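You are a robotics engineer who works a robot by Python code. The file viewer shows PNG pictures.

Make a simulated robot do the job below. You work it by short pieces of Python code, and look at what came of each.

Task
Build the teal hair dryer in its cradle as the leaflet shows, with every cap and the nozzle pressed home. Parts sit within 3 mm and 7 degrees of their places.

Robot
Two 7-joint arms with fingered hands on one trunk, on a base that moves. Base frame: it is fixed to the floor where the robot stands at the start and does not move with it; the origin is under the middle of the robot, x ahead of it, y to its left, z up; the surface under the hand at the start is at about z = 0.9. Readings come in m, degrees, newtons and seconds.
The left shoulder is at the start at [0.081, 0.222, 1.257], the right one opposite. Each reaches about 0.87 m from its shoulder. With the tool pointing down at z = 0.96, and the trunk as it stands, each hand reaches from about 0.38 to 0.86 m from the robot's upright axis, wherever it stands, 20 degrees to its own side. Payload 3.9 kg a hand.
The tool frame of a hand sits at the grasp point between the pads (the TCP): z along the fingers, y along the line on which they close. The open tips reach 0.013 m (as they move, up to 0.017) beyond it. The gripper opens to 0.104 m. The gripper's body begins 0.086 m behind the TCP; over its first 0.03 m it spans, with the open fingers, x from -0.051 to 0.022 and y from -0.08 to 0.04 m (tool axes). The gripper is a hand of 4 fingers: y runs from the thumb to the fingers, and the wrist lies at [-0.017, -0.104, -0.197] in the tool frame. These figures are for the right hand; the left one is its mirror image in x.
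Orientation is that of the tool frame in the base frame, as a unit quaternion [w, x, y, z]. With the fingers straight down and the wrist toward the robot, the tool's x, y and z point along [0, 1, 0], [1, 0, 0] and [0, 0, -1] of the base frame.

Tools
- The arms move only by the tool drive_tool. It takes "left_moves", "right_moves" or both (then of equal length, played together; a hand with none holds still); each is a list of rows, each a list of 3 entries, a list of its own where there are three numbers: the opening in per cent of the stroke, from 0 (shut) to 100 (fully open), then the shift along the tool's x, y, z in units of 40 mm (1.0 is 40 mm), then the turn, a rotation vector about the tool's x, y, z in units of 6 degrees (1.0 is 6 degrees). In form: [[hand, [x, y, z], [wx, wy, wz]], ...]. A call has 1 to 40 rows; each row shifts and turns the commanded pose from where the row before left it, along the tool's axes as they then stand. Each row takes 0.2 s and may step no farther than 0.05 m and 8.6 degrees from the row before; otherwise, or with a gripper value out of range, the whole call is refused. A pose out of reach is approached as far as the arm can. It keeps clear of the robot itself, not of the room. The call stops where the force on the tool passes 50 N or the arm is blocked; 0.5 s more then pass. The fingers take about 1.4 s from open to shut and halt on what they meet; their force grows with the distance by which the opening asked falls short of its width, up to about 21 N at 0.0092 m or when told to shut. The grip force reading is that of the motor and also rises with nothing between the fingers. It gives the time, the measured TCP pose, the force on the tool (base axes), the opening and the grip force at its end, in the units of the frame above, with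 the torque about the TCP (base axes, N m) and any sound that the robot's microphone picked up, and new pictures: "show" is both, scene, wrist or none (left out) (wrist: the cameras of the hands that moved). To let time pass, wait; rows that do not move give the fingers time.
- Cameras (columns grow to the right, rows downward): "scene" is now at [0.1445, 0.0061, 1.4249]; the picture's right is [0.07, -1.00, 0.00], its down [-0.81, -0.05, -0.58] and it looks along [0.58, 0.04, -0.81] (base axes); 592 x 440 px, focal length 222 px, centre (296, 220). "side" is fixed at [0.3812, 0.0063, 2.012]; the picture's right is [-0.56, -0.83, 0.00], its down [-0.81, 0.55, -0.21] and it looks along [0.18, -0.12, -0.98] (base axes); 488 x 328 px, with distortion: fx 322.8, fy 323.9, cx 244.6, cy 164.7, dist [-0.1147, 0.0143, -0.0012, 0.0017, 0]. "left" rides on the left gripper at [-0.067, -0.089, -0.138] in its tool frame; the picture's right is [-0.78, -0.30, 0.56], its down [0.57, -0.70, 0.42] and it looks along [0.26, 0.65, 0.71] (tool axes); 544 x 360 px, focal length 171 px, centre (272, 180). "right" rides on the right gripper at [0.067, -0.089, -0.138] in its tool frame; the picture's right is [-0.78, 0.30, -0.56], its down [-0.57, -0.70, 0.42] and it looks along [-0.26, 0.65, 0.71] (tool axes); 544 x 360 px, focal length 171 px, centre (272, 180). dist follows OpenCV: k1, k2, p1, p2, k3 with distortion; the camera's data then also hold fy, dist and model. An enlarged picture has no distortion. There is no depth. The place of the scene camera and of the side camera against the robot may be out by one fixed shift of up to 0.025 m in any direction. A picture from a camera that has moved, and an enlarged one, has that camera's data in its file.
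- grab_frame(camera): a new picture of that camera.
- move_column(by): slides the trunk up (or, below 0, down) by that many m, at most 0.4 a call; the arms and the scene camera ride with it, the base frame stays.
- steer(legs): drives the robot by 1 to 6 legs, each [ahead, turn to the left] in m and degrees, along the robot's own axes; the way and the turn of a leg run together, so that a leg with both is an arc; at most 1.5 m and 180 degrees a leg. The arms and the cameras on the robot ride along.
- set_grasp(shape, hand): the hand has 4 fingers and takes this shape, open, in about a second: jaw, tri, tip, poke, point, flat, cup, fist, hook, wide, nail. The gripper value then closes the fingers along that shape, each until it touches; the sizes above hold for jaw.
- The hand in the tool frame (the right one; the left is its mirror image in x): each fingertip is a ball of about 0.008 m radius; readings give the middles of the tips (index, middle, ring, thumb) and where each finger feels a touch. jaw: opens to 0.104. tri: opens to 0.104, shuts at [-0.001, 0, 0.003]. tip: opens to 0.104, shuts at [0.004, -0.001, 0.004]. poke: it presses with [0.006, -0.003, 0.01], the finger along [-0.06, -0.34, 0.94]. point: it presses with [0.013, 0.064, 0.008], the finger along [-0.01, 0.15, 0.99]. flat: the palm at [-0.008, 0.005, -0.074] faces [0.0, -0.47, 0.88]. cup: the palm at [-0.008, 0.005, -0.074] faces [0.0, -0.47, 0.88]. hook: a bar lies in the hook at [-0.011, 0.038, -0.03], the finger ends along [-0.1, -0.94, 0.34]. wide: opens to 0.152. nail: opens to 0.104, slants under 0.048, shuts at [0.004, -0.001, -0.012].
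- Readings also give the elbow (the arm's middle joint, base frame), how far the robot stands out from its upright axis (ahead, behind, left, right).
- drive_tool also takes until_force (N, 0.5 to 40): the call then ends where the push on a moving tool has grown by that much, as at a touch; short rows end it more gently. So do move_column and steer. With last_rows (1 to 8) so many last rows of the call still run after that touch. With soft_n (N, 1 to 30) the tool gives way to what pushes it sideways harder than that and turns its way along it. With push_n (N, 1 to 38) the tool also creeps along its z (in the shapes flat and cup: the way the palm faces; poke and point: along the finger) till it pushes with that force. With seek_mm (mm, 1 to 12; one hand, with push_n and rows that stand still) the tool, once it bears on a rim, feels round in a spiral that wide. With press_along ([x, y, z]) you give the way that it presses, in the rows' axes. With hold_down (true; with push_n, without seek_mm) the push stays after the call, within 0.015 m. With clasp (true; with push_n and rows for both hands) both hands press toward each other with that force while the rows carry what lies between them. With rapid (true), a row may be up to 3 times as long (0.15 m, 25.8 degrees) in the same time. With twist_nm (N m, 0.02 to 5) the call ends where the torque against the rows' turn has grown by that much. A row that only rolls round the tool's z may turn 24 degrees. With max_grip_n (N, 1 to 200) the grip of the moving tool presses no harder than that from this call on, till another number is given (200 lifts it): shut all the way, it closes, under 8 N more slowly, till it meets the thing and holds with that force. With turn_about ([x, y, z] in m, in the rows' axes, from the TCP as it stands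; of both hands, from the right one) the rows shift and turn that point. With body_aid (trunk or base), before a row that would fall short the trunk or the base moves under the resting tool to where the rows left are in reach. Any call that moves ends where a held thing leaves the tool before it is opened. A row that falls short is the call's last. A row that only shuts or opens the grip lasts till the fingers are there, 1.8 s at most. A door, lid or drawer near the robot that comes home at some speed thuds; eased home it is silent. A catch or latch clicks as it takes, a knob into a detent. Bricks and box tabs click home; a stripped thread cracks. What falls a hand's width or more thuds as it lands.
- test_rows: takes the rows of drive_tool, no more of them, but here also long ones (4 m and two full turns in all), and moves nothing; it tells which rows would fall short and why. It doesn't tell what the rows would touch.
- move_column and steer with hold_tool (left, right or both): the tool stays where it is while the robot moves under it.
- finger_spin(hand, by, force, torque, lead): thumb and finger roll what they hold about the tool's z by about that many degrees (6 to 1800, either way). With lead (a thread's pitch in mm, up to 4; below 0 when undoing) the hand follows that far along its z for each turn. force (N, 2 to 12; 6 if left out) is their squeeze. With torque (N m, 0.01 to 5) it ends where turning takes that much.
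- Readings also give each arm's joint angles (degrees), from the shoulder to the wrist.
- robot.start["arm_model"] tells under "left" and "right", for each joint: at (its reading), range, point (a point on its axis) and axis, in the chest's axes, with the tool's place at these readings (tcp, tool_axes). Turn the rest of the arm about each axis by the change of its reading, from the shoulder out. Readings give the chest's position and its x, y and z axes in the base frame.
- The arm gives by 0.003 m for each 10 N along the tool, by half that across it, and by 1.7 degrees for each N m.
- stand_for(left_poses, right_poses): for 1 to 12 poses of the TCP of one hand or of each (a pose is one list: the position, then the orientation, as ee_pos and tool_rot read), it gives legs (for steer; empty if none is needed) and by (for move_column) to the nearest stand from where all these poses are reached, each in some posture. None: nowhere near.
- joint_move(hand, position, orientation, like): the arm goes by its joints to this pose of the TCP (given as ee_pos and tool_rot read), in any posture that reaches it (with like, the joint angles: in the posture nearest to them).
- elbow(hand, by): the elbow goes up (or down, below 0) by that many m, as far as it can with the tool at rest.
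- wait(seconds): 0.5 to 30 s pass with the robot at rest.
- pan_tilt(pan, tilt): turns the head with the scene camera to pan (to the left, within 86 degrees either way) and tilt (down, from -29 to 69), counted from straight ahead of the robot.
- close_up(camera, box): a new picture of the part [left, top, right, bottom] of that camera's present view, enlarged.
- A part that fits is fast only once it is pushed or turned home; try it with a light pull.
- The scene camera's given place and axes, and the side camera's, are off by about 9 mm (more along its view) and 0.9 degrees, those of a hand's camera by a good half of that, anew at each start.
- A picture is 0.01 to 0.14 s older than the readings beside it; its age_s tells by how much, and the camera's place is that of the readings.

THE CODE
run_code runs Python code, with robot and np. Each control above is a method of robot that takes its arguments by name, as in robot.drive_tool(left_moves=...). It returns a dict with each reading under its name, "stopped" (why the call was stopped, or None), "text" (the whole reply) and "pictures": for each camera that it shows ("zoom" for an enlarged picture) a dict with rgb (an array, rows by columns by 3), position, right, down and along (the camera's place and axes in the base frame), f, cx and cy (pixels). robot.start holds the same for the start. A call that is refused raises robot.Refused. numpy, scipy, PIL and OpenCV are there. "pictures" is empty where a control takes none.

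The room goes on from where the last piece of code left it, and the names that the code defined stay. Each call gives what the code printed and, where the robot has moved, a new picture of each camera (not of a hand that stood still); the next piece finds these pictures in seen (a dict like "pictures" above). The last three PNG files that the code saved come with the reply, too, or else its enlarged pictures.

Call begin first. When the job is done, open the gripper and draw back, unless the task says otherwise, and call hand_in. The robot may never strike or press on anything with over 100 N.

Request:
begin()

```text
The code runs in /workdir/runs/start0.
clock: 0.0
left_ee_pos: [0.5497, 0.2578, 1.1627]
left_tool_rot: [0.0, 0.707, 0.707, -0.001]
left_contact_force: [-0.2, 0.9, -0.2]
left_moment: [0.03, 0.02, 0.0]
left_width: 0.1034
left_finger_force: 0.1
left_shape: jaw
left_fingertips: [[-0.0119, 0.0591, 0.0035], [0.0109, 0.0602, 0.0045], [0.0351, 0.0603, -0.0004], [0.0, -0.0605, 0.0017]]
left_joint angles: [33.7, 31.2, -1.0, 124.2, 30.6, -115.2, 27.0]
left_elbow: [0.2604, 0.3559, 1.0707]
right_ee_pos: [0.613, -0.1088, 1.1736]
right_tool_rot: [-0.001, 0.707, 0.707, 0.0]
right_contact_force: [-1.2, -0.5, 0.3]
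right_moment: [0.03, -0.01, -0.02]
right_width: 0.1034
right_finger_force: 0.0
right_shape: jaw
right_fingertips: [[0.0122, 0.0588, 0.0032], [-0.0114, 0.0601, 0.0051], [-0.035, 0.0591, -0.0001], [0.0002, -0.0597, 0.001]]
right_joint angles: [71.2, 55.7, -41.5, 94.1, -119.6, 88.4, -134.6]
right_elbow: [0.3227, -0.3904, 1.2616]
trunk travel left (down, up): [-0.706, 0.234]
robot x, y, heading: [-0.0035, -0.0017, -0.1]
stands out: [0.69, 0.235, 0.424, 0.471]
chest position: [0.0009, 0.0005, 1.254]
chest axes: [[1.0, 0.0, -0.0002], [0.0, 1.0, 0.0], [0.0002, 0.0, 1.0]]
head pan, tilt: [3.8, 54.5]
at 0 s; pictures: scene, right, left, side
```

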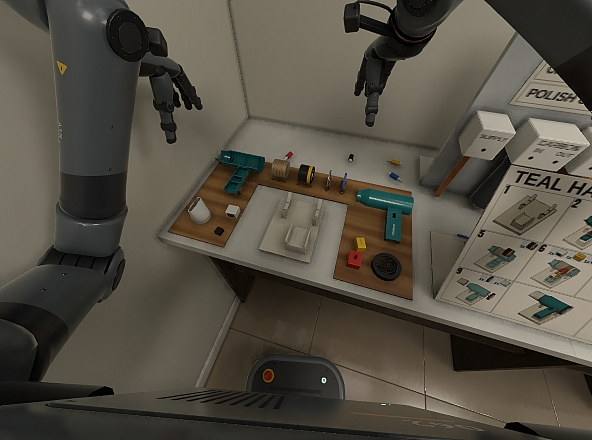

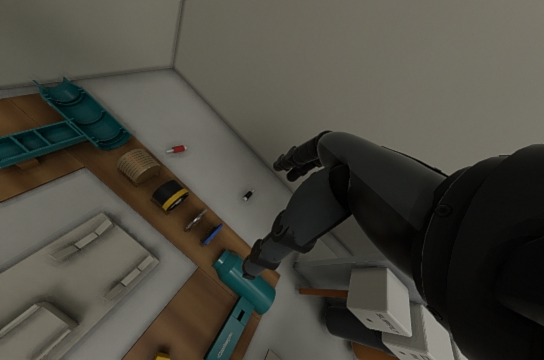

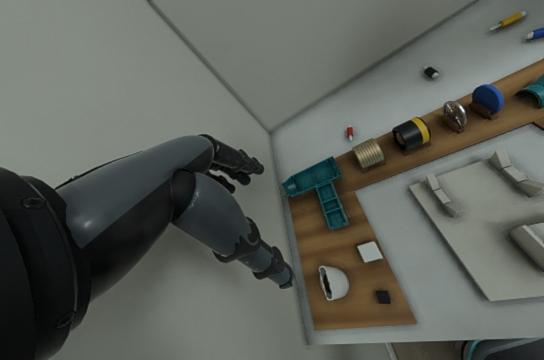

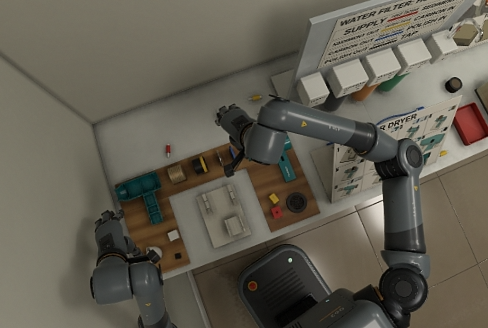

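```python
print(robot.start.keys())
import os; print(os.listdir('.'))
r=robot.close_up(camera='scene',box=[430,150,592,350])
r=robot.close_up(camera='scene',box=[170,130,300,260])
r=robot.close_up(camera='scene',box=[290,140,430,300])
print(r['text'])
```

```text
dict_keys(['stopped', 'text', 'clock', 'left_ee_pos', 'left_tool_rot', 'left_contact_force', 'left_moment', 'left_width', 'left_finger_force', 'left_shape', 'left_fingertips', 'left_joint angles', 'left_elbow', 'right_ee_pos', 'right_tool_rot', 'right_contact_force', 'right_moment', 'right_width', 'right_finger_force', 'right_shape', 'right_fingertips', 'right_joint angles', 'right_elbow', 'trunk travel left (down, up)', 'robot x, y, heading', 'stands out', 'chest position', 'chest axes', 'head pan, tilt', 'pictures', 'arm_model'])
['now.json', '.link', '.new', '.mark', '.shown', 'printed.txt', 'pics']
2.75 times; it has an f, cx and cy of its own
at 0 s; pictures: 002_zoom.png, 003_zoom.png, 004_zoom.png
```

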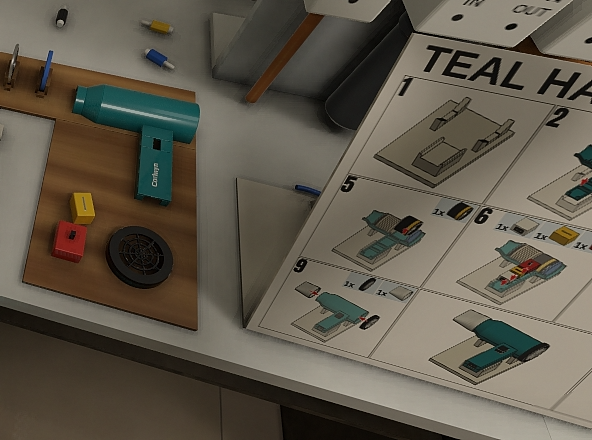

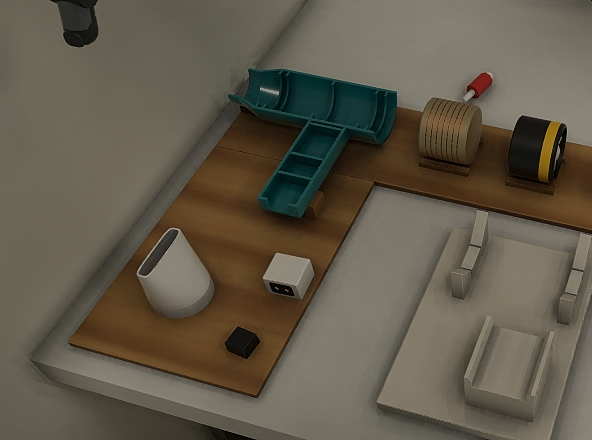

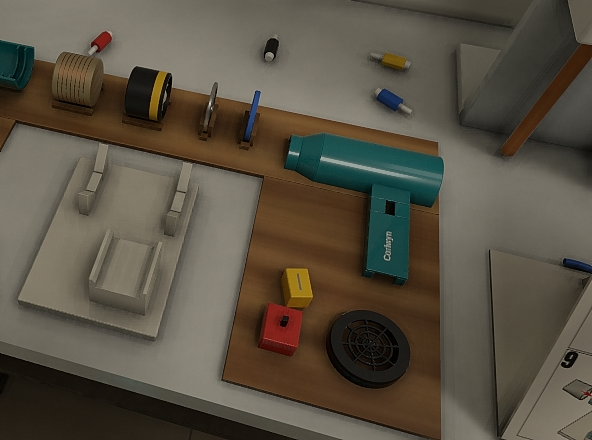

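```python
r=robot.pan_tilt(pan=-50,tilt=45)
print(r['text'])
```

```text
clock: 1.6
left_ee_pos: [0.5496, 0.2578, 1.1627]
left_tool_rot: [0.0, 0.707, 0.707, -0.001]
left_contact_force: [-0.7, -0.1, -0.2]
left_moment: [0.0, -0.02, 0.03]
left_width: 0.1034
left_finger_force: 0.0
left_shape: jaw
left_fingertips: [[-0.0119, 0.0591, 0.0035], [0.0109, 0.0602, 0.0045], [0.0351, 0.0603, -0.0004], [0.0, -0.0605, 0.0017]]
left_joint angles: [33.7, 31.1, -1.0, 124.1, 30.6, -115.2, 27.0]
left_elbow: [0.2604, 0.3559, 1.0707]
right_ee_pos: [0.613, -0.1088, 1.1736]
right_tool_rot: [-0.001, 0.707, 0.707, 0.0]
right_contact_force: [-0.3, -0.1, 0.6]
right_moment: [-0.01, -0.01, 0.02]
right_width: 0.1034
right_finger_force: 0.1
right_shape: jaw
right_fingertips: [[0.0122, 0.0588, 0.0032], [-0.0114, 0.0601, 0.0051], [-0.035, 0.0591, -0.0001], [0.0002, -0.0597, 0.001]]
right_joint angles: [71.2, 55.7, -41.5, 94.1, -119.6, 88.4, -134.6]
right_elbow: [0.3227, -0.3904, 1.2616]
trunk travel left (down, up): [-0.706, 0.234]
robot x, y, heading: [-0.0035, -0.0017, -0.1]
stands out: [0.69, 0.235, 0.424, 0.471]
chest position: [0.0008, 0.0005, 1.254]
chest axes: [[1.0, 0.0, -0.0002], [0.0, 1.0, 0.0], [0.0002, 0.0, 1.0]]
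head pan, tilt: [-49.9, 45.1]
at 2 s; pictures: scene, side
```

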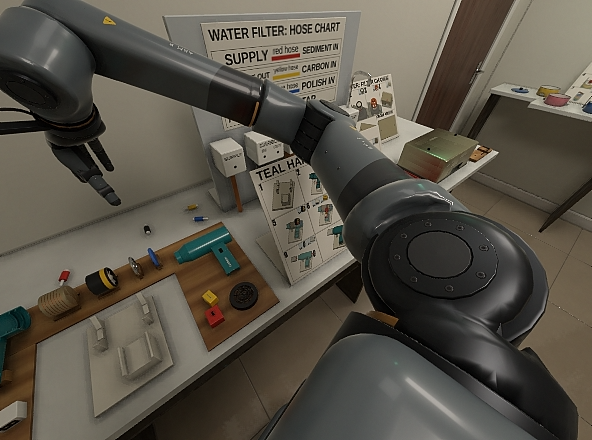

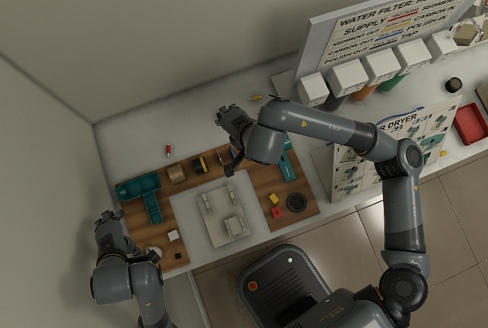

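```python
import numpy as np, cv2, json
from PIL import Image
from scipy.spatial.transform import Rotation as Rot
np.set_printoptions(precision=4,suppress=True,linewidth=160)
def ray(p,u,v):
    if 'dist' in p and p.get('dist') is not None:
        K=np.array([[p['f'],0,p['cx']],[0,p.get('fy',p['f']),p['cy']],[0,0,1]],float)
        x,y=cv2.undistortPoints(np.array([[[u,v]]],float),K,np.array(p['dist'],float))[0,0]
    else:
        x=(u-p['cx'])/p['f']; y=(v-p['cy'])/p['f']
    d=np.array(p['along'])+x*np.array(p['right'])+y*np.array(p['down'])
    return np.array(p['position'],float),d/np.linalg.norm(d)
def onz(p,u,v,z):
    o,d=ray(p,u,v); return o+d*(z-o[2])/d[2]
def proj(p,X):
    X=np.atleast_2d(X)-np.array(p['position'])
    z=X@np.array(p['along'])
    return np.c_[p['cx']+p['f']*(X@np.array(p['right']))/z,p['cy']+p['f']*(X@np.array(p['down']))/z]
def tri(obs):
    A=np.zeros((3,3));b=np.zeros(3)
    rs=[ray(p,u,v) for p,u,v in obs]
    for o,d in rs:
        M=np.eye(3)-np.outer(d,d);A+=M;b+=M@o
    X=np.linalg.solve(A,b)
    return X,[float(np.linalg.norm(np.cross(X-o,d))) for o,d in rs]
S0=robot.start['pictures']
for k,p in S0.items(): print(k,{a:b for a,b in p.items() if a!='rgb'})
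S1=seen
sc=S0['scene']
for n,uv in dict(tablecorner=(158,235),table2=(592,367),matFL=(168,232),matFR=(412,299),matBR=(412,192),leafBL=(434,299),cradle=(295,225)).items(): print(n,onz(sc,*uv,0.9))
print(tri([(S0['scene'],412,299),(S0['side'],319,213)]))
print(tri([(S0['scene'],511,165),(S0['side'],334,144)]))
print(tri([(S0['scene'],511,165),(S1['scene'],253,167)]))
print(robot.start['arm_model'])
```

```text
scene {'position': array([0.1445, 0.0061, 1.4249]), 'right': array([ 0.0665, -0.9978,  0.    ]), 'down': array([-0.8129, -0.0541, -0.5798]), 'along': array([ 0.5786,  0.0385, -0.8147]), 'f': 221.5, 'cx': 296.0, 'cy': 220.0, 'age_s': 0.04}
right {'position': array([ 0.5225, -0.0431,  1.3131]), 'right': array([ 0.2968, -0.7759,  0.5567]), 'down': array([-0.7004, -0.5732, -0.4255]), 'along': array([ 0.6492, -0.2637, -0.7135]), 'f': 171.0, 'cx': 272.0, 'cy': 180.0, 'age_s': 0.042}
left {'position': array([0.458 , 0.1914, 1.3009]), 'right': array([-0.2955, -0.7764, -0.5566]), 'down': array([-0.7018,  0.5717, -0.4251]), 'along': array([ 0.6482,  0.2649, -0.7138]), 'f': 171.0, 'cx': 272.0, 'cy': 180.0, 'age_s': 0.038}
side {'position': array([0.3812, 0.0063, 2.012 ]), 'right': array([-0.5603, -0.8283,  0.    ]), 'down': array([-0.8094,  0.5476, -0.2122]), 'along': array([ 0.1758, -0.1189, -0.9772]), 'f': 322.8, 'cx': 244.6, 'cy': 164.7, 'fy': 323.9, 'dist': array([-0.1147,  0.0143, -0.0012,  0.0017,  0.    ]), 'model': 'radial', 'age_s': 0.062}
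tablecorner [0.4408 0.4096 0.9   ]
table2 [ 0.2005 -0.5763  0.9   ]
matFL [0.4523 0.3859 0.9   ]
matFR [ 0.3107 -0.2525  0.9   ]
matBR [ 0.6515 -0.3318  0.9   ]
leafBL [ 0.3141 -0.3035  0.9   ]
cradle [0.4996 0.0326 0.9   ]
(array([ 0.3003, -0.2379,  0.9315]), [0.0010033288252051984, 0.001003328825205268])
(array([ 0.4438, -0.3217,  1.1868]), [0.0022758444578748456, 0.00227584445787466])
(array([ 0.491 , -0.3676,  1.1553]), [0.004326085626904369, 0.004326085626904331])
{'left': {'at': [33.69, 31.15, -0.99, 124.15, 30.65, -115.15, 27.03], 'range': [[-66.0, 170.0], [-23.0, 147.0], [-147.0, 147.0], [2.0, 144.0], [-164.0, 164.0], [-115.0, 115.0], [-172.0, 172.0]], 'point': [[0.0697, 0.1535, 0.0001], [0.0811, 0.222, 0.0034], [0.1278, 0.2627, -0.0573], [0.2617, 0.3523, -0.1835], [0.3312, 0.316, -0.1021], [0.4435, 0.2755, 0.1059], [0.4766, 0.2755, 0.062]], 'axis': [[0.0001, -0.9553, -0.2955], [0.8319, -0.1639, 0.5301], [-0.5385, -0.4691, 0.7], [0.1196, -0.8648, -0.4876], [-0.388, 0.4114, -0.8248], [-0.3629, -0.8908, -0.2735], [-0.6019, 0.0001, 0.7985]], 'slides': [False, False, False, False, False, False, False], 'tcp': [0.548, 0.2587, -0.0906], 'tool_axes': [[0.0001, 1.0, 0.0], [1.0, -0.0001, 0.0002], [0.0002, 0.0, -1.0]]}, 'right': {'at': [71.18, 55.68, -41.45, 94.09, -119.64, 88.42, -134.64], 'range': [[-66.0, 170.0], [-23.0, 147.0], [-147.0, 147.0], [2.0, 144.0], [-164.0, 164.0], [-115.0, 115.0], [-172.0, 172.0]], 'point': [[0.0697, -0.1536, 0.0001], [0.0892, -0.219, 0.0134], [0.1535, -0.277, 0.0084], [0.3222, -0.3926, 0.0087], [0.4086, -0.3335, 0.0515], [0.5074, -0.1254, 0.1181], [0.5404, -0.1254, 0.0742]], 'axis': [[-0.0001, -0.9553, 0.2955], [-0.3225, -0.2797, -0.9043], [0.7409, -0.6692, -0.0572], [-0.2281, -0.3309, 0.9157], [0.5773, 0.7114, 0.4008], [-0.5686, 0.7026, -0.4279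], [0.6017, 0.0006, -0.7987]], 'slides': [False, False, False, False, False, False, False], 'tcp': [0.6118, -0.1085, -0.0785], 'tool_axes': [[-0.0004, 1.0, 0.0004], [1.0, 0.0004, -0.0001], [-0.0001, 0.0004, -1.0]]}}
at 2 s; pictures: none, as the robot has not moved
```

```python
r=robot.elbow(hand='right',by=0.08)
print(r['right_elbow'],r['stopped'])
r=robot.pan_tilt(pan=-22,tilt=55)
print(r['pictures']['scene']['position'])
```

```text
[0.3053, -0.3992, 1.3392] None
[ 0.1371 -0.0353  1.4227]
at 4 s; pictures: scene, side
```

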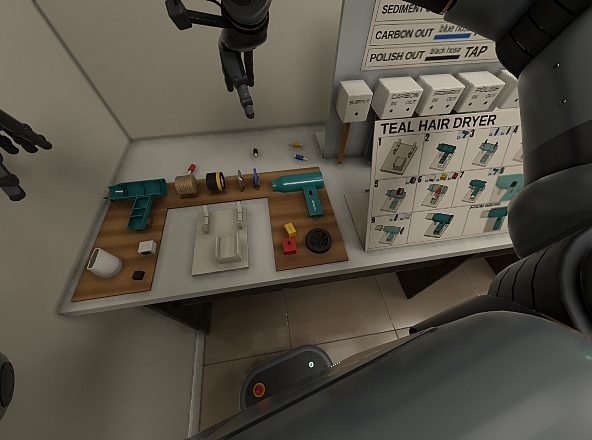

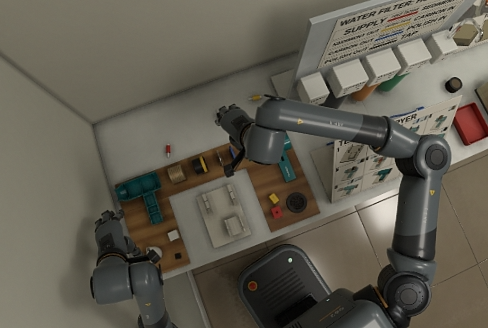

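```python
r=robot.close_up(camera='scene',box=[365,130,455,200])
r=robot.close_up(camera='scene',box=[440,125,530,195])
r=robot.close_up(camera='scene',box=[362,175,452,255])
```

```text
at 4 s; pictures: 010_zoom.png, 011_zoom.png, 012_zoom.png
```

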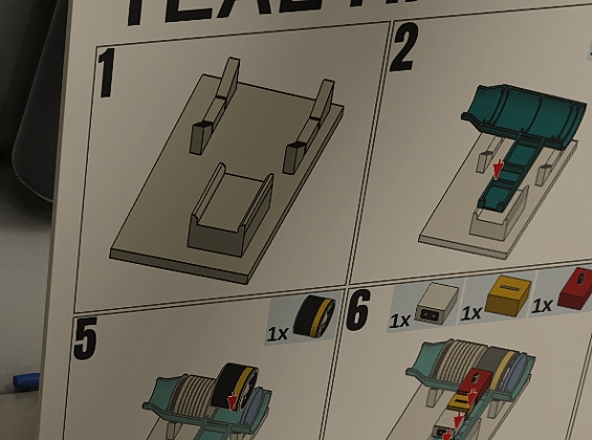

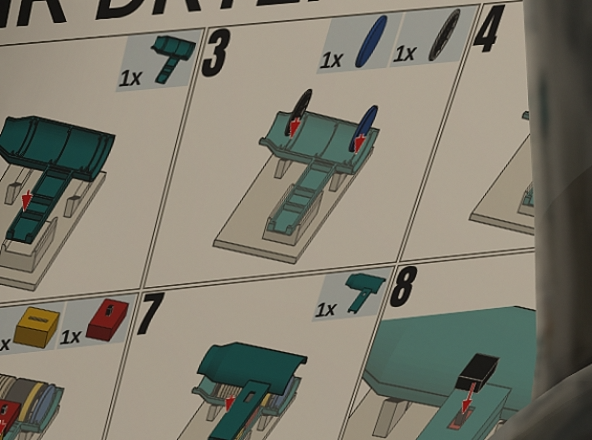

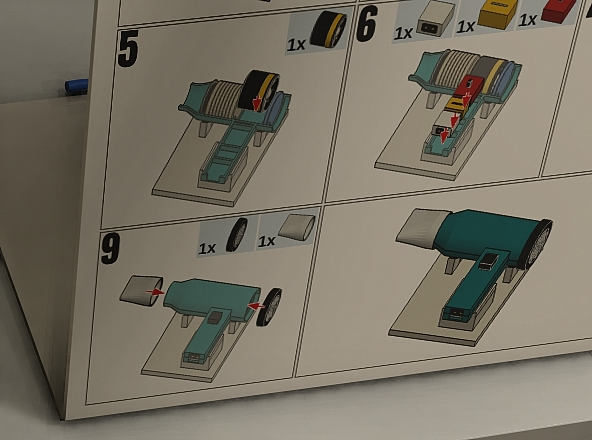

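```python
r=robot.steer(legs=[[-0.10,0],[0,-13]])
print(r['text'])
r=robot.pan_tilt(pan=-15,tilt=50)
```

```text
clock: 6.7
left_ee_pos: [0.493, 0.1297, 1.1634]
left_tool_rot: [0.0, 0.782, 0.623, 0.0]
left_contact_force: [0.0, 0.9, 0.4]
left_moment: [0.01, 0.02, 0.01]
left_width: 0.1033
left_finger_force: 0.1
left_shape: jaw
left_fingertips: [[-0.0119, 0.0591, 0.0035], [0.0109, 0.0602, 0.0045], [0.0351, 0.0603, -0.0004], [0.0, -0.0605, 0.0017]]
left_joint angles: [34.0, 31.2, -0.9, 124.0, 30.8, -115.3, 27.0]
left_elbow: [0.2347, 0.2835, 1.0697]
right_ee_pos: [0.4738, -0.2414, 1.1753]
right_tool_rot: [0.0, 0.782, 0.623, 0.001]
right_contact_force: [0.1, -0.4, -0.7]
right_moment: [0.01, 0.0, 0.0]
right_width: 0.1037
right_finger_force: 0.1
right_shape: jaw
right_fingertips: [[0.0122, 0.0588, 0.0032], [-0.0114, 0.0601, 0.0051], [-0.0353, 0.0593, 0.0], [0.0002, -0.0597, 0.001]]
right_joint angles: [90.5, 64.9, -68.7, 93.6, -104.5, 74.6, -128.9]
right_elbow: [0.1092, -0.4599, 1.3447]
trunk travel left (down, up): [-0.705, 0.235]
robot x, y, heading: [-0.096, -0.0008, -13.2]
stands out: [0.69, 0.241, 0.425, 0.469]
chest position: [-0.099, 0.0002, 1.2528]
chest axes: [[0.9747, -0.2237, -0.0001], [0.2237, 0.9747, -0.0004], [0.0002, 0.0003, 1.0]]
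head pan, tilt: [-21.9, 55.1]
at 8 s; pictures: scene, right, left, side
```

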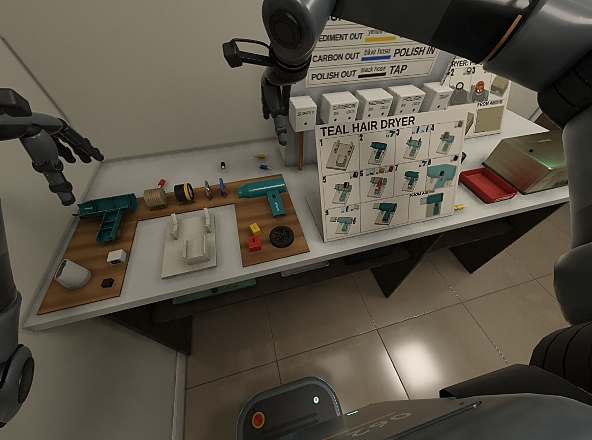

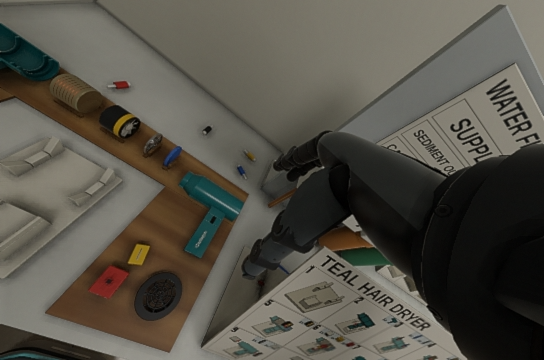

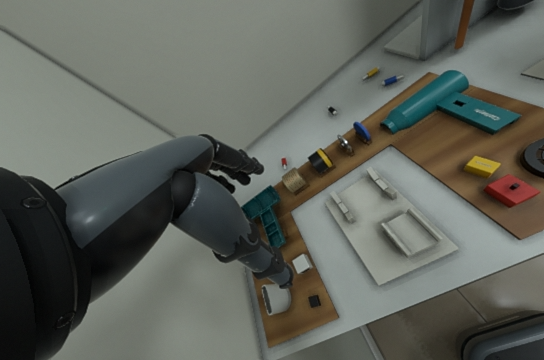

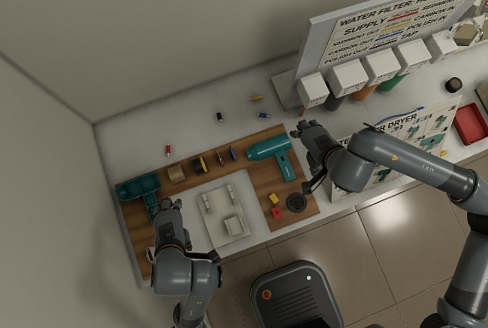

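```python
r=robot.close_up(camera='scene',box=[312,105,472,245])
r=robot.close_up(camera='scene',box=[385,118,475,188])
r=robot.close_up(camera='scene',box=[380,165,470,235])
```

```text
at 8 s; pictures: 016_zoom.png, 017_zoom.png, 018_zoom.png
```

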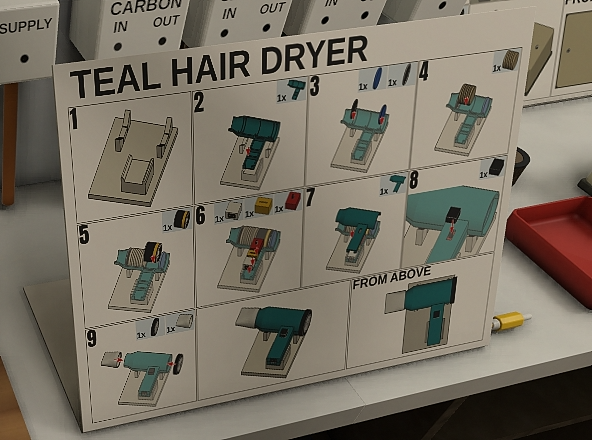

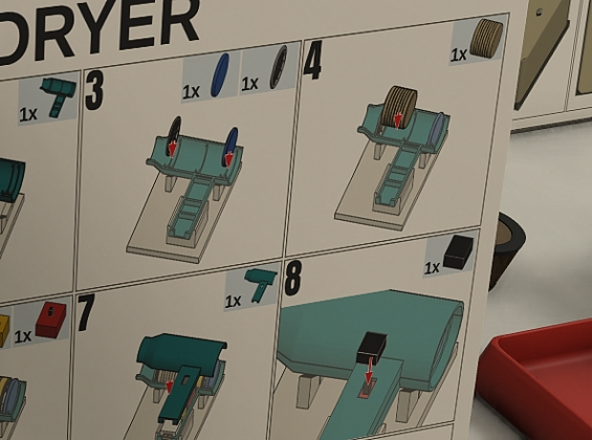

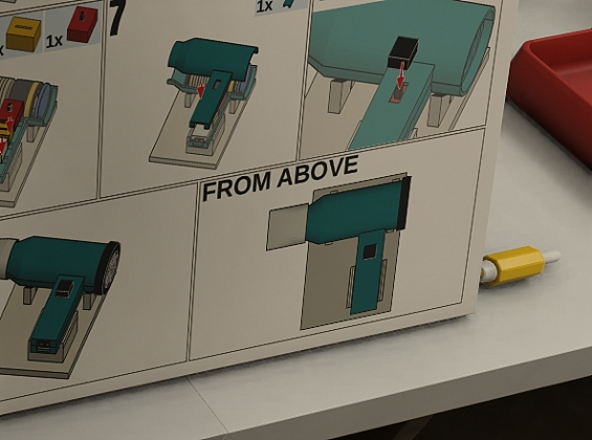

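```python
ST={}
def upd(r):
    global ST
    for k,v in r.items():
        if k not in('pictures',): ST[k]=v
    return r
upd(r if 'left_ee_pos' in r else robot.wait(seconds=0.5))
def q2R(q): return Rot.from_quat([q[1],q[2],q[3],q[0]]).as_matrix()
def R2q(R):
    q=Rot.from_matrix(R).as_quat(); return [float(q[3]),float(q[0]),float(q[1]),float(q[2])]
def pose(h): return np.array(ST[h+'_ee_pos'],float),q2R(ST[h+'_tool_rot'])
def Rz(a): return Rot.from_euler('z',a,degrees=True).as_matrix()
def Rx(a): return Rot.from_euler('x',a,degrees=True).as_matrix()
def Ry(a): return Rot.from_euler('y',a,degrees=True).as_matrix()
RD=np.array([[0,1,0],[1,0,0],[0,0,-1]],float).T
GRIP={'left':100,'right':100}
def mkrows(p0,R0,p1,R1,g,step=0.03,astep=7.0,n=None):
    rv=Rot.from_matrix(R0.T@R1).as_rotvec()
    if n is None: n=max(1,int(np.ceil(np.linalg.norm(p1-p0)/step)),int(np.ceil(np.degrees(np.linalg.norm(rv))/astep)))
    rows=[];R=R0.copy()
    for i in range(n):
        d=R.T@((p1-p0)/n)
        rows.append([float(g),(d/0.04).tolist(),(np.degrees(rv/n)/6).tolist()])
        R=R@Rot.from_rotvec(rv/n).as_matrix()
    return rows
def brief(h):
    p,R=pose(h)
    print(h,'p',p,'y',R[:,1].round(3),'z',R[:,2].round(3),'F',ST[h+'_contact_force'],'M',ST[h+'_moment'],'w',ST[h+'_width'],'gf',ST[h+'_finger_force'],'stop:',ST['stopped'])
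def extra(r):
    keys=set(r.keys())
    for l in r['text'].split('\n'):
        if l.split(':')[0] not in keys: print('  >>',l)
r=robot.wait(seconds=0.5);upd(r)
print(r.keys()); print(r['left_ee_pos'],r['left_tool_rot'])
r=robot.close_up(camera='left',box=[310,140,470,300])
r=robot.close_up(camera='right',box=[30,50,200,190])
r=robot.close_up(camera='right',box=[70,160,260,330])
print({a:b for a,b in r['pictures']['zoom'].items() if a!='rgb'},r['pictures']['zoom']['rgb'].shape, r.keys())
```

```text
dict_keys(['stopped', 'text', 'clock', 'left_ee_pos', 'left_tool_rot', 'left_contact_force', 'left_mean force', 'left_moment', 'left_width', 'left_finger_force', 'left_shape', 'left_fingertips', 'left_joint angles', 'left_elbow', 'right_ee_pos', 'right_tool_rot', 'right_contact_force', 'right_mean force', 'right_moment', 'right_width', 'right_finger_force', 'right_shape', 'right_fingertips', 'right_joint angles', 'right_elbow', 'trunk travel left (down, up)', 'robot x, y, heading', 'stands out', 'chest position', 'chest axes', 'head pan, tilt', 'pictures'])
[0.4942, 0.1273, 1.1624] [0.0, 0.783, 0.622, 0.0]
{'position': array([ 0.4008, -0.1582,  1.3134]), 'right': array([ 0.1147, -0.8233,  0.5558]), 'down': array([-0.8119, -0.4002, -0.4252]), 'along': array([ 0.5725, -0.4024, -0.7144]), 'f': 362.2, 'cx': 498.6, 'cy': 42.4, 'age_s': 0.037} (360, 544, 3) dict_keys(['stopped', 'text', '2.12 times; it has an f, cx and cy of its own', 'pictures'])
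at 9 s; pictures: scene, side, 021_zoom.png, 022_zoom.png, 023_zoom.png
```

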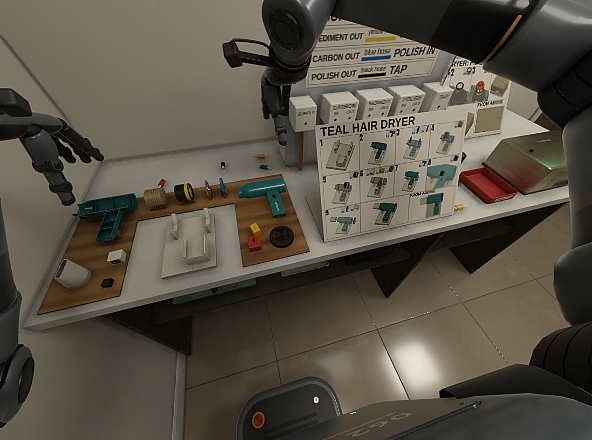

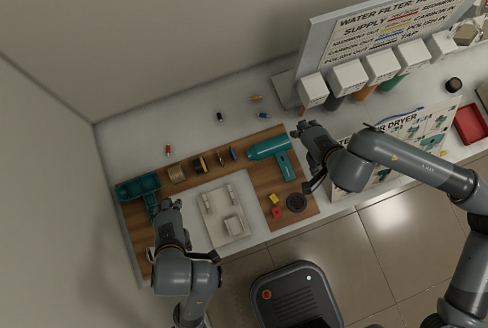

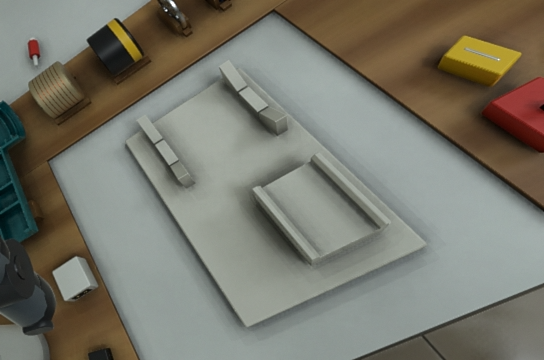

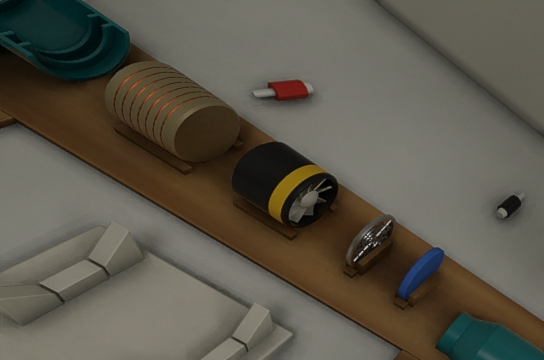

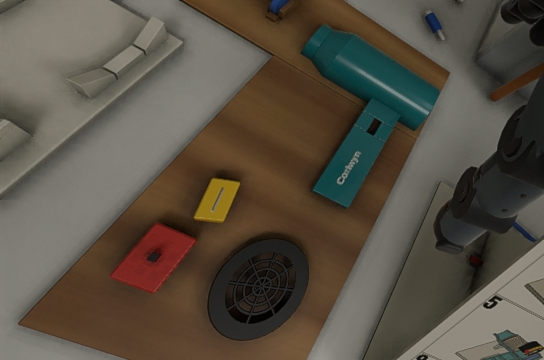

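```python
print(os.listdir('pics'))
def up(img,box,s,name):
    a=img[box[1]:box[3],box[0]:box[2]]
    Image.fromarray(cv2.resize(a,None,fx=s,fy=s,interpolation=cv2.INTER_CUBIC)).save(name)
im=np.array(Image.open('pics/010_zoom.png').convert('RGB'))
up(im,(340,255,592,440),4,'a.png')
im=np.array(Image.open('pics/012_zoom.png').convert('RGB'))
up(im,(350,0,592,190),4,'b.png')
up(im,(90,190,592,400),2.2,'c.png')
```

```text
['011_zoom.png', '001_scene.png', '021_zoom.png', '015_scene.json', '001_right.png', '015_right.json', '012_zoom.json', '024_left.png', '004_zoom.png', '022_zoom.json', '009_scene.png', '009_side.png', '000_scene.png', '003_zoom.json', '013_scene.png', '017_zoom.json', '023_zoom.png', '000_left.json', '014_scene.json', '006_scene.png', '001_right.json', '015_right.png', '000_left.png', '009_scene.json', '022_zoom.png', '015_side.png', '006_left.json', '002_zoom.json', '015_side.json', '018_zoom.png', '000_scene.json', '015_left.png', '012_zoom.png', '011_zoom.json', '006_side.json', '001_side.png', '001_side.json', '005_scene.png', '010_zoom.json', '013_scene.json', '024_scene.png', '006_left.png', '005_scene.json', '014_scene.png', '009_right.json', '000_right.png', '009_side.json', '006_side.png', '015_scene.png', '016_zoom.json', '001_left.png', '009_left.json', '024_scene.json', '024_right.png', '016_zoom.png', '006_scene.json', '009_right.png', '001_left.json', '024_left.json', '015_left.json', '006_right.json', '023_zoom.json', '018_zoom.json', '008_scene.png', '024_side.png', '024_side.json', '004_zoom.json', '021_zoom.json', '009_left.png', '000_side.json', '010_zoom.png', '006_right.png', '024_right.json', '008_scene.json', '003_zoom.png', '017_zoom.png', '002_zoom.png', '001_scene.json', '000_right.json', '000_side.png']
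at 9 s; pictures: a.png, b.png, c.png
```

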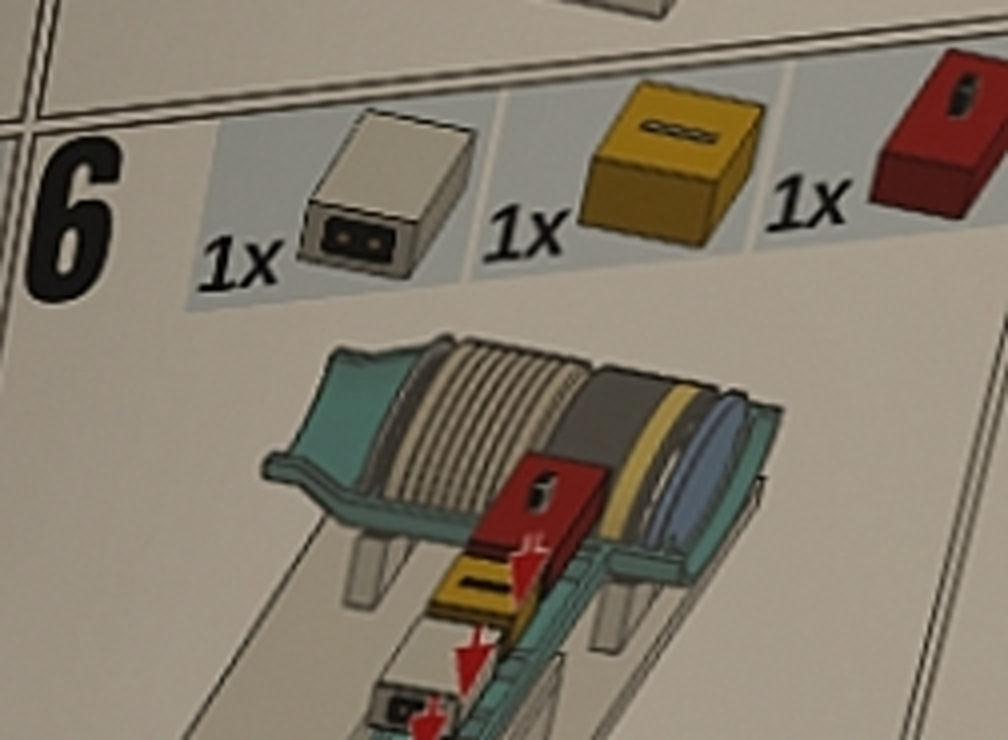

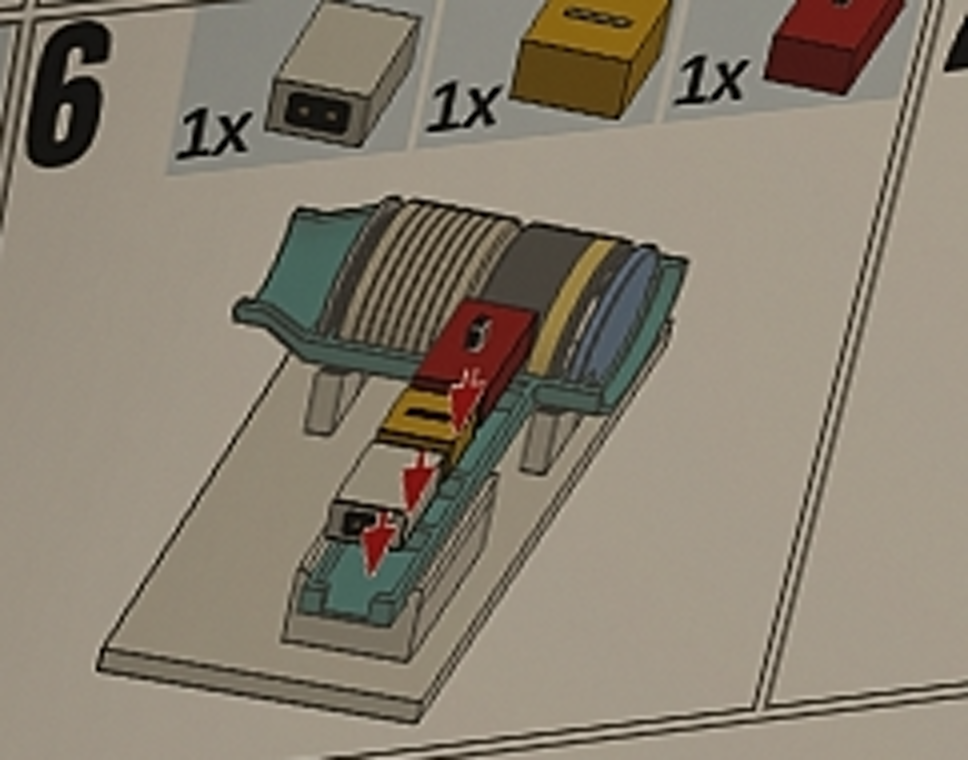

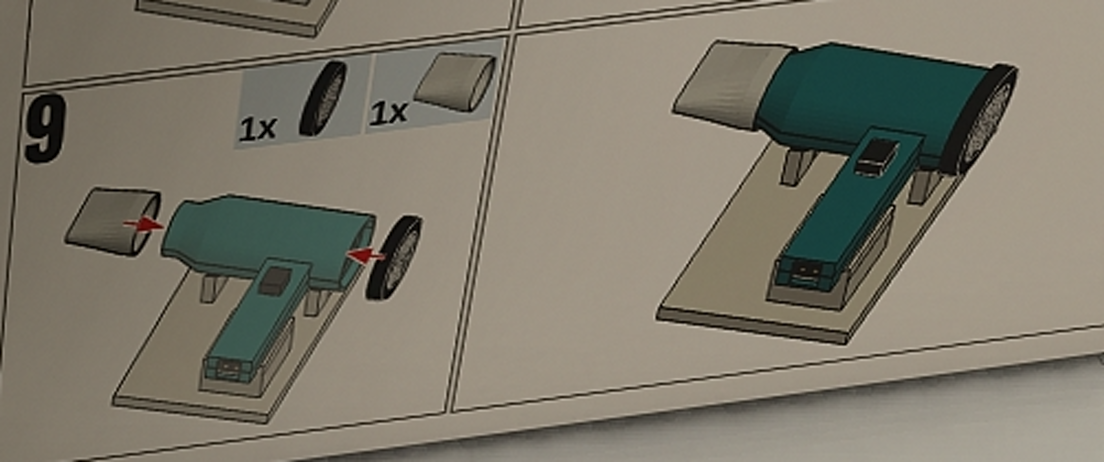

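```python
import time
SZ={'left':(544,360),'right':(544,360),'scene':(592,440),'side':(488,328)}
def mosaic(cam,box=None,s=4):
    W,H=SZ[cam]
    if box is None: box=(0,0,W,H)
    tw,th=W/s,H/s
    nx=int(np.ceil((box[2]-box[0])/tw-1e-6));ny=int(np.ceil((box[3]-box[1])/th-1e-6))
    x0=max(0,min(box[0],W-nx*tw));y0=max(0,min(box[1],H-ny*th))
    out=None
    for j in range(ny):
        for i in range(nx):
            b=[x0+i*tw,y0+j*th,x0+(i+1)*tw,y0+(j+1)*th]
            p=robot.close_up(camera=cam,box=b)['pictures']['zoom']
            if out is None:
                out=dict(p); out['rgb']=np.zeros((ny*H,nx*W,3),np.uint8)
                out['tiles']=[]
            out['tiles'].append((p['f'],p['cx']+i*W,p['cy']+j*H))
            out['rgb'][j*H:(j+1)*H,i*W:(i+1)*W]=p['rgb']
    out['cam']=cam
    if cam in('left','right'): out['tool']=pose(cam)
    return out
t=time.time()
m=mosaic('left',(272,0,544,360),4)
print(time.time()-t,m['tiles'])
Image.fromarray(m['rgb']).save('a.png')
p,R=pose('left'); print(R.T@(m['position']-p), R.T@m['right'],R.T@m['down'],R.T@m['along'])
```

```text
5.035268306732178 [(684.2, 0.0, 720.0), (684.2, 0.0, 720.0), (684.2, 0.0, 720.0), (684.2, 0.0, 720.0), (684.2, 0.0, 720.0), (684.2, 0.0, 720.0), (684.2, 0.0, 720.0), (684.2, 0.0, 720.0)]
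[-0.0659 -0.0899 -0.14  ] [-0.7762 -0.2944  0.5575] [ 0.5711 -0.703   0.4239] [0.2671 0.6474 0.7138]
at 9 s; pictures: a.png
```

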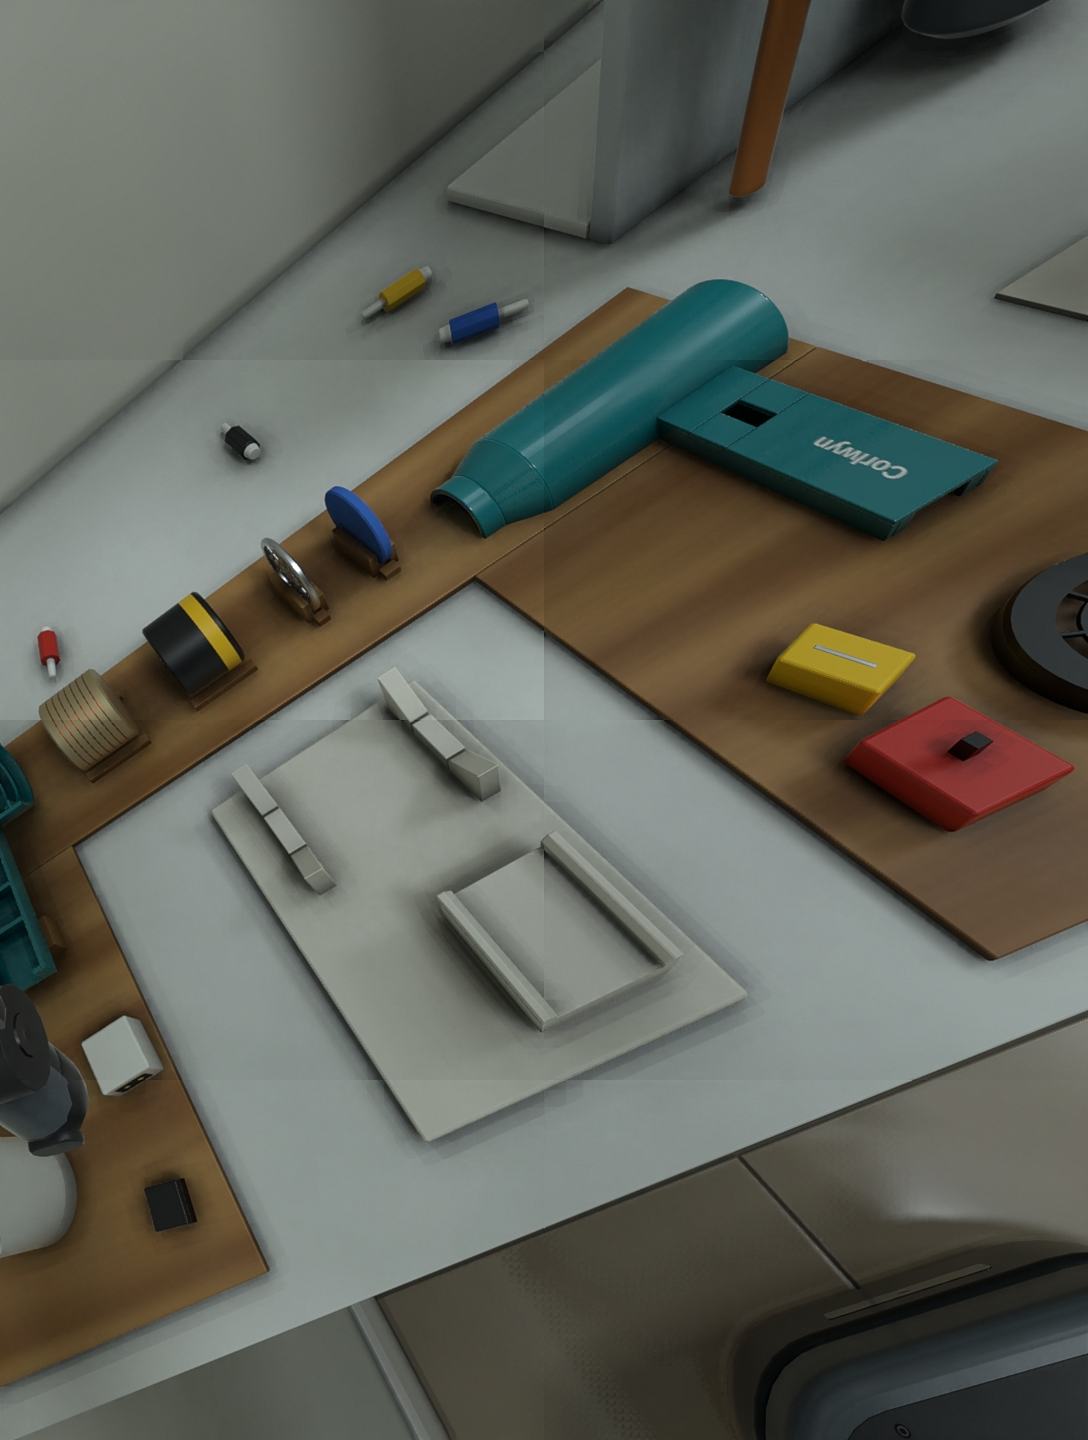

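```python
LOG=[]
def drive(h,rows,**kw):
    kw.setdefault('show','none')
    r=robot.drive_tool(**{h+'_moves':rows},**kw); upd(r); GRIP[h]=rows[-1][0]
    return r
def goto(h,p=None,R=None,g=None,step=0.03,astep=7.0,n=None,quiet=False,**kw):
    p0,R0=pose(h)
    p=p0 if p is None else np.array(p,float); R=R0 if R is None else R
    g=GRIP[h] if g is None else g
    rows=mkrows(p0,R0,p,R,g,step,astep,n)
    for i in range(0,len(rows),40):
        r=drive(h,rows[i:i+40],**kw)
        if r['stopped']: break
    p1,R1=pose(h)
    if not quiet:
        print(f"{h} at {p1} err mm {((p1-p)*1000).round(1)} deg {np.degrees(Rot.from_matrix(R1@R.T).as_rotvec()).round(1)} F {ST[h+'_contact_force']} w {ST[h+'_width']} gf {ST[h+'_finger_force']} stop {r['stopped']}")
        extra(r)
    return r
def test(h,p,R):
    p0,R0=pose(h)
    rows=mkrows(p0,R0,np.array(p,float),R,GRIP[h],0.04,8)
    r=robot.test_rows(**{h+'_moves':rows}); print(r['text']); return r
def camrel(h):
    c=robot.grab_frame(camera=h)['pictures'][h]
    p,R=pose(h); return R.T@(c['position']-p), R.T@c['along']
Rh=Rz(-13)@RD
for tgt in ([0.45,-0.15,1.18],[0.45,-0.12,1.16],[0.43,-0.12,1.16]):
    r=goto('right',tgt,Rh); print(camrel('right'),ST['chest position'],ST['right_joint angles'],ST['left_ee_pos'])
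r=robot.wait(seconds=0.5);upd(r);print(pose('right')[0],camrel('right'))
r=robot.wait(seconds=0.5);upd(r);print(pose('right')[0],camrel('right'))
```

```text
right at [ 0.4514 -0.1464  1.1782] err mm [ 1.4  3.6 -1.8] deg [-0.1 -0.1 -0.1] F [-0.3, 0.0, 0.3] w 0.1037 gf 0.1 stop None
(array([ 0.0666, -0.0907, -0.14  ]), array([-0.264 ,  0.6467,  0.7155])) [-0.0989, 0.0006, 1.2528] [95.6, 54.8, -69.1, 96.7, -107.1, 81.5, -116.1] [0.4937, 0.1303, 1.1627]
right at [ 0.4473 -0.1215  1.1624] err mm [-2.7 -1.5  2.4] deg [-0.1 -0.1 -0.1] F [-0.4, -0.5, 0.5] w 0.1037 gf 0.1 stop None
(array([ 0.0669, -0.0882, -0.1378]), array([-0.2635,  0.6468,  0.7157])) [-0.0987, 0.0002, 1.2528] [95.7, 50.7, -70.3, 96.8, -109.1, 81.7, -112.1] [0.4939, 0.1299, 1.1626]
right at [ 0.4303 -0.1197  1.1597] err mm [ 0.3  0.3 -0.3] deg [ 0.1 -0.2 -0.1] F [0.1, -0.3, 0.3] w 0.1037 gf 0.1 stop None
(array([ 0.0658, -0.0885, -0.1387]), array([-0.2653,  0.6479,  0.7141])) [-0.0995, -0.0002, 1.2514] [95.6, 52.4, -70.1, 100.8, -109.0, 82.5, -109.7] [0.4935, 0.1276, 1.1639]
[ 0.4306 -0.1195  1.1597] (array([ 0.066 , -0.0883, -0.1388]), array([-0.2662,  0.647 ,  0.7144]))
[ 0.4308 -0.1194  1.1596] (array([ 0.0662, -0.0888, -0.139 ]), array([-0.267 ,  0.6483,  0.713 ]))
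at 12 s; pictures: scene, right, side
```

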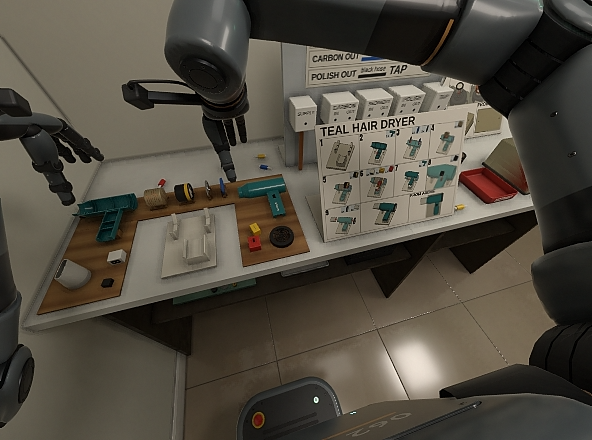

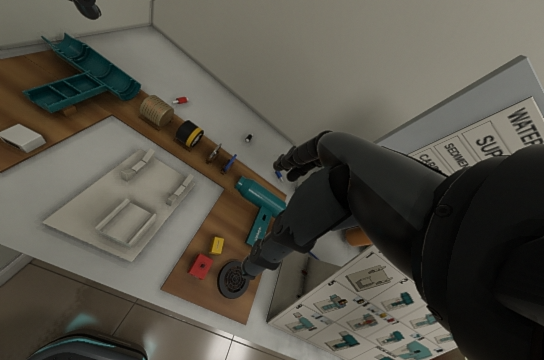

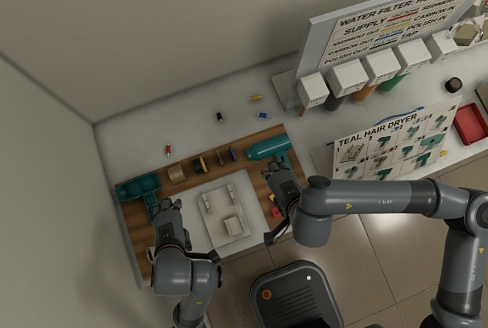

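```python
A=[];ims=[]
for i in range(10):
    r=drive('right',[[100,[0,0,(0.1 if i%2 else -0.1)],[0,0,0]]])
    c=robot.grab_frame(camera='left')['pictures']['left']
    cr=robot.grab_frame(camera='right')['pictures']['right']
    ims.append(cv2.cvtColor(c['rgb'],cv2.COLOR_RGB2GRAY).astype(np.float32)[:,300:])
    A.append(np.r_[ST['left_ee_pos'],c['position'],c['along'],ST['right_ee_pos'],cr['position']])
    print(A[-1],np.round(cv2.phaseCorrelate(ims[0].copy(),ims[-1].copy())[0],2))
A=np.array(A);print(A.std(0)*1000)
```

```text
[ 0.4933  0.1299  1.1626  0.3917  0.0836  1.3024  0.691   0.1137 -0.7138  0.4315 -0.1204  1.1641  0.3599 -0.0363  1.3022] [0. 0.]
[ 0.4933  0.1298  1.1625  0.3918  0.0835  1.3024  0.6909  0.1137 -0.7139  0.4314 -0.121   1.1597  0.36   -0.0351  1.2987] [0.03 0.01]
[ 0.4932  0.1298  1.1626  0.3917  0.0835  1.3024  0.691   0.1137 -0.7138  0.4296 -0.1213  1.1638  0.3598 -0.0363  1.3021] [0.01 0.02]
[ 0.4933  0.1298  1.1626  0.3918  0.0835  1.3024  0.691   0.1137 -0.7138  0.4299 -0.121   1.1597  0.3584 -0.0359  1.2977] [0.   0.07]
[ 0.4932  0.1299  1.1626  0.3917  0.0836  1.3024  0.691   0.1137 -0.7138  0.4313 -0.1207  1.1624  0.3589 -0.0356  1.3017] [-0.01  0.  ]
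[ 0.4932  0.1299  1.1626  0.3917  0.0836  1.3024  0.691   0.1137 -0.7138  0.4319 -0.1202  1.1605  0.3597 -0.0365  1.2979] [ 0.01 -0.03]
[ 0.4932  0.1299  1.1626  0.3917  0.0836  1.3024  0.691   0.1137 -0.7138  0.4311 -0.1211  1.1636  0.3596 -0.0363  1.302 ] [-0.03  0.04]
[ 0.4933  0.1298  1.1626  0.3918  0.0835  1.3024  0.6909  0.1138 -0.7139  0.4313 -0.122   1.1596  0.3586 -0.0378  1.2979] [-0.01  0.02]
[ 0.4932  0.1299  1.1626  0.3917  0.0836  1.3024  0.691   0.1137 -0.7138  0.4316 -0.1211  1.163   0.3574 -0.0367  1.3011] [ 0.04 -0.03]
[ 0.4932  0.1299  1.1626  0.3917  0.0836  1.3024  0.691   0.1137 -0.7138  0.4313 -0.1208  1.1597  0.3599 -0.0355  1.2977] [0.02 0.04]
[0.049  0.049  0.03   0.0458 0.049  0.     0.04   0.03   0.04   0.7035 0.4716 1.8365 0.8195 0.7127 1.9581]
at 18 s; pictures: scene, side
```

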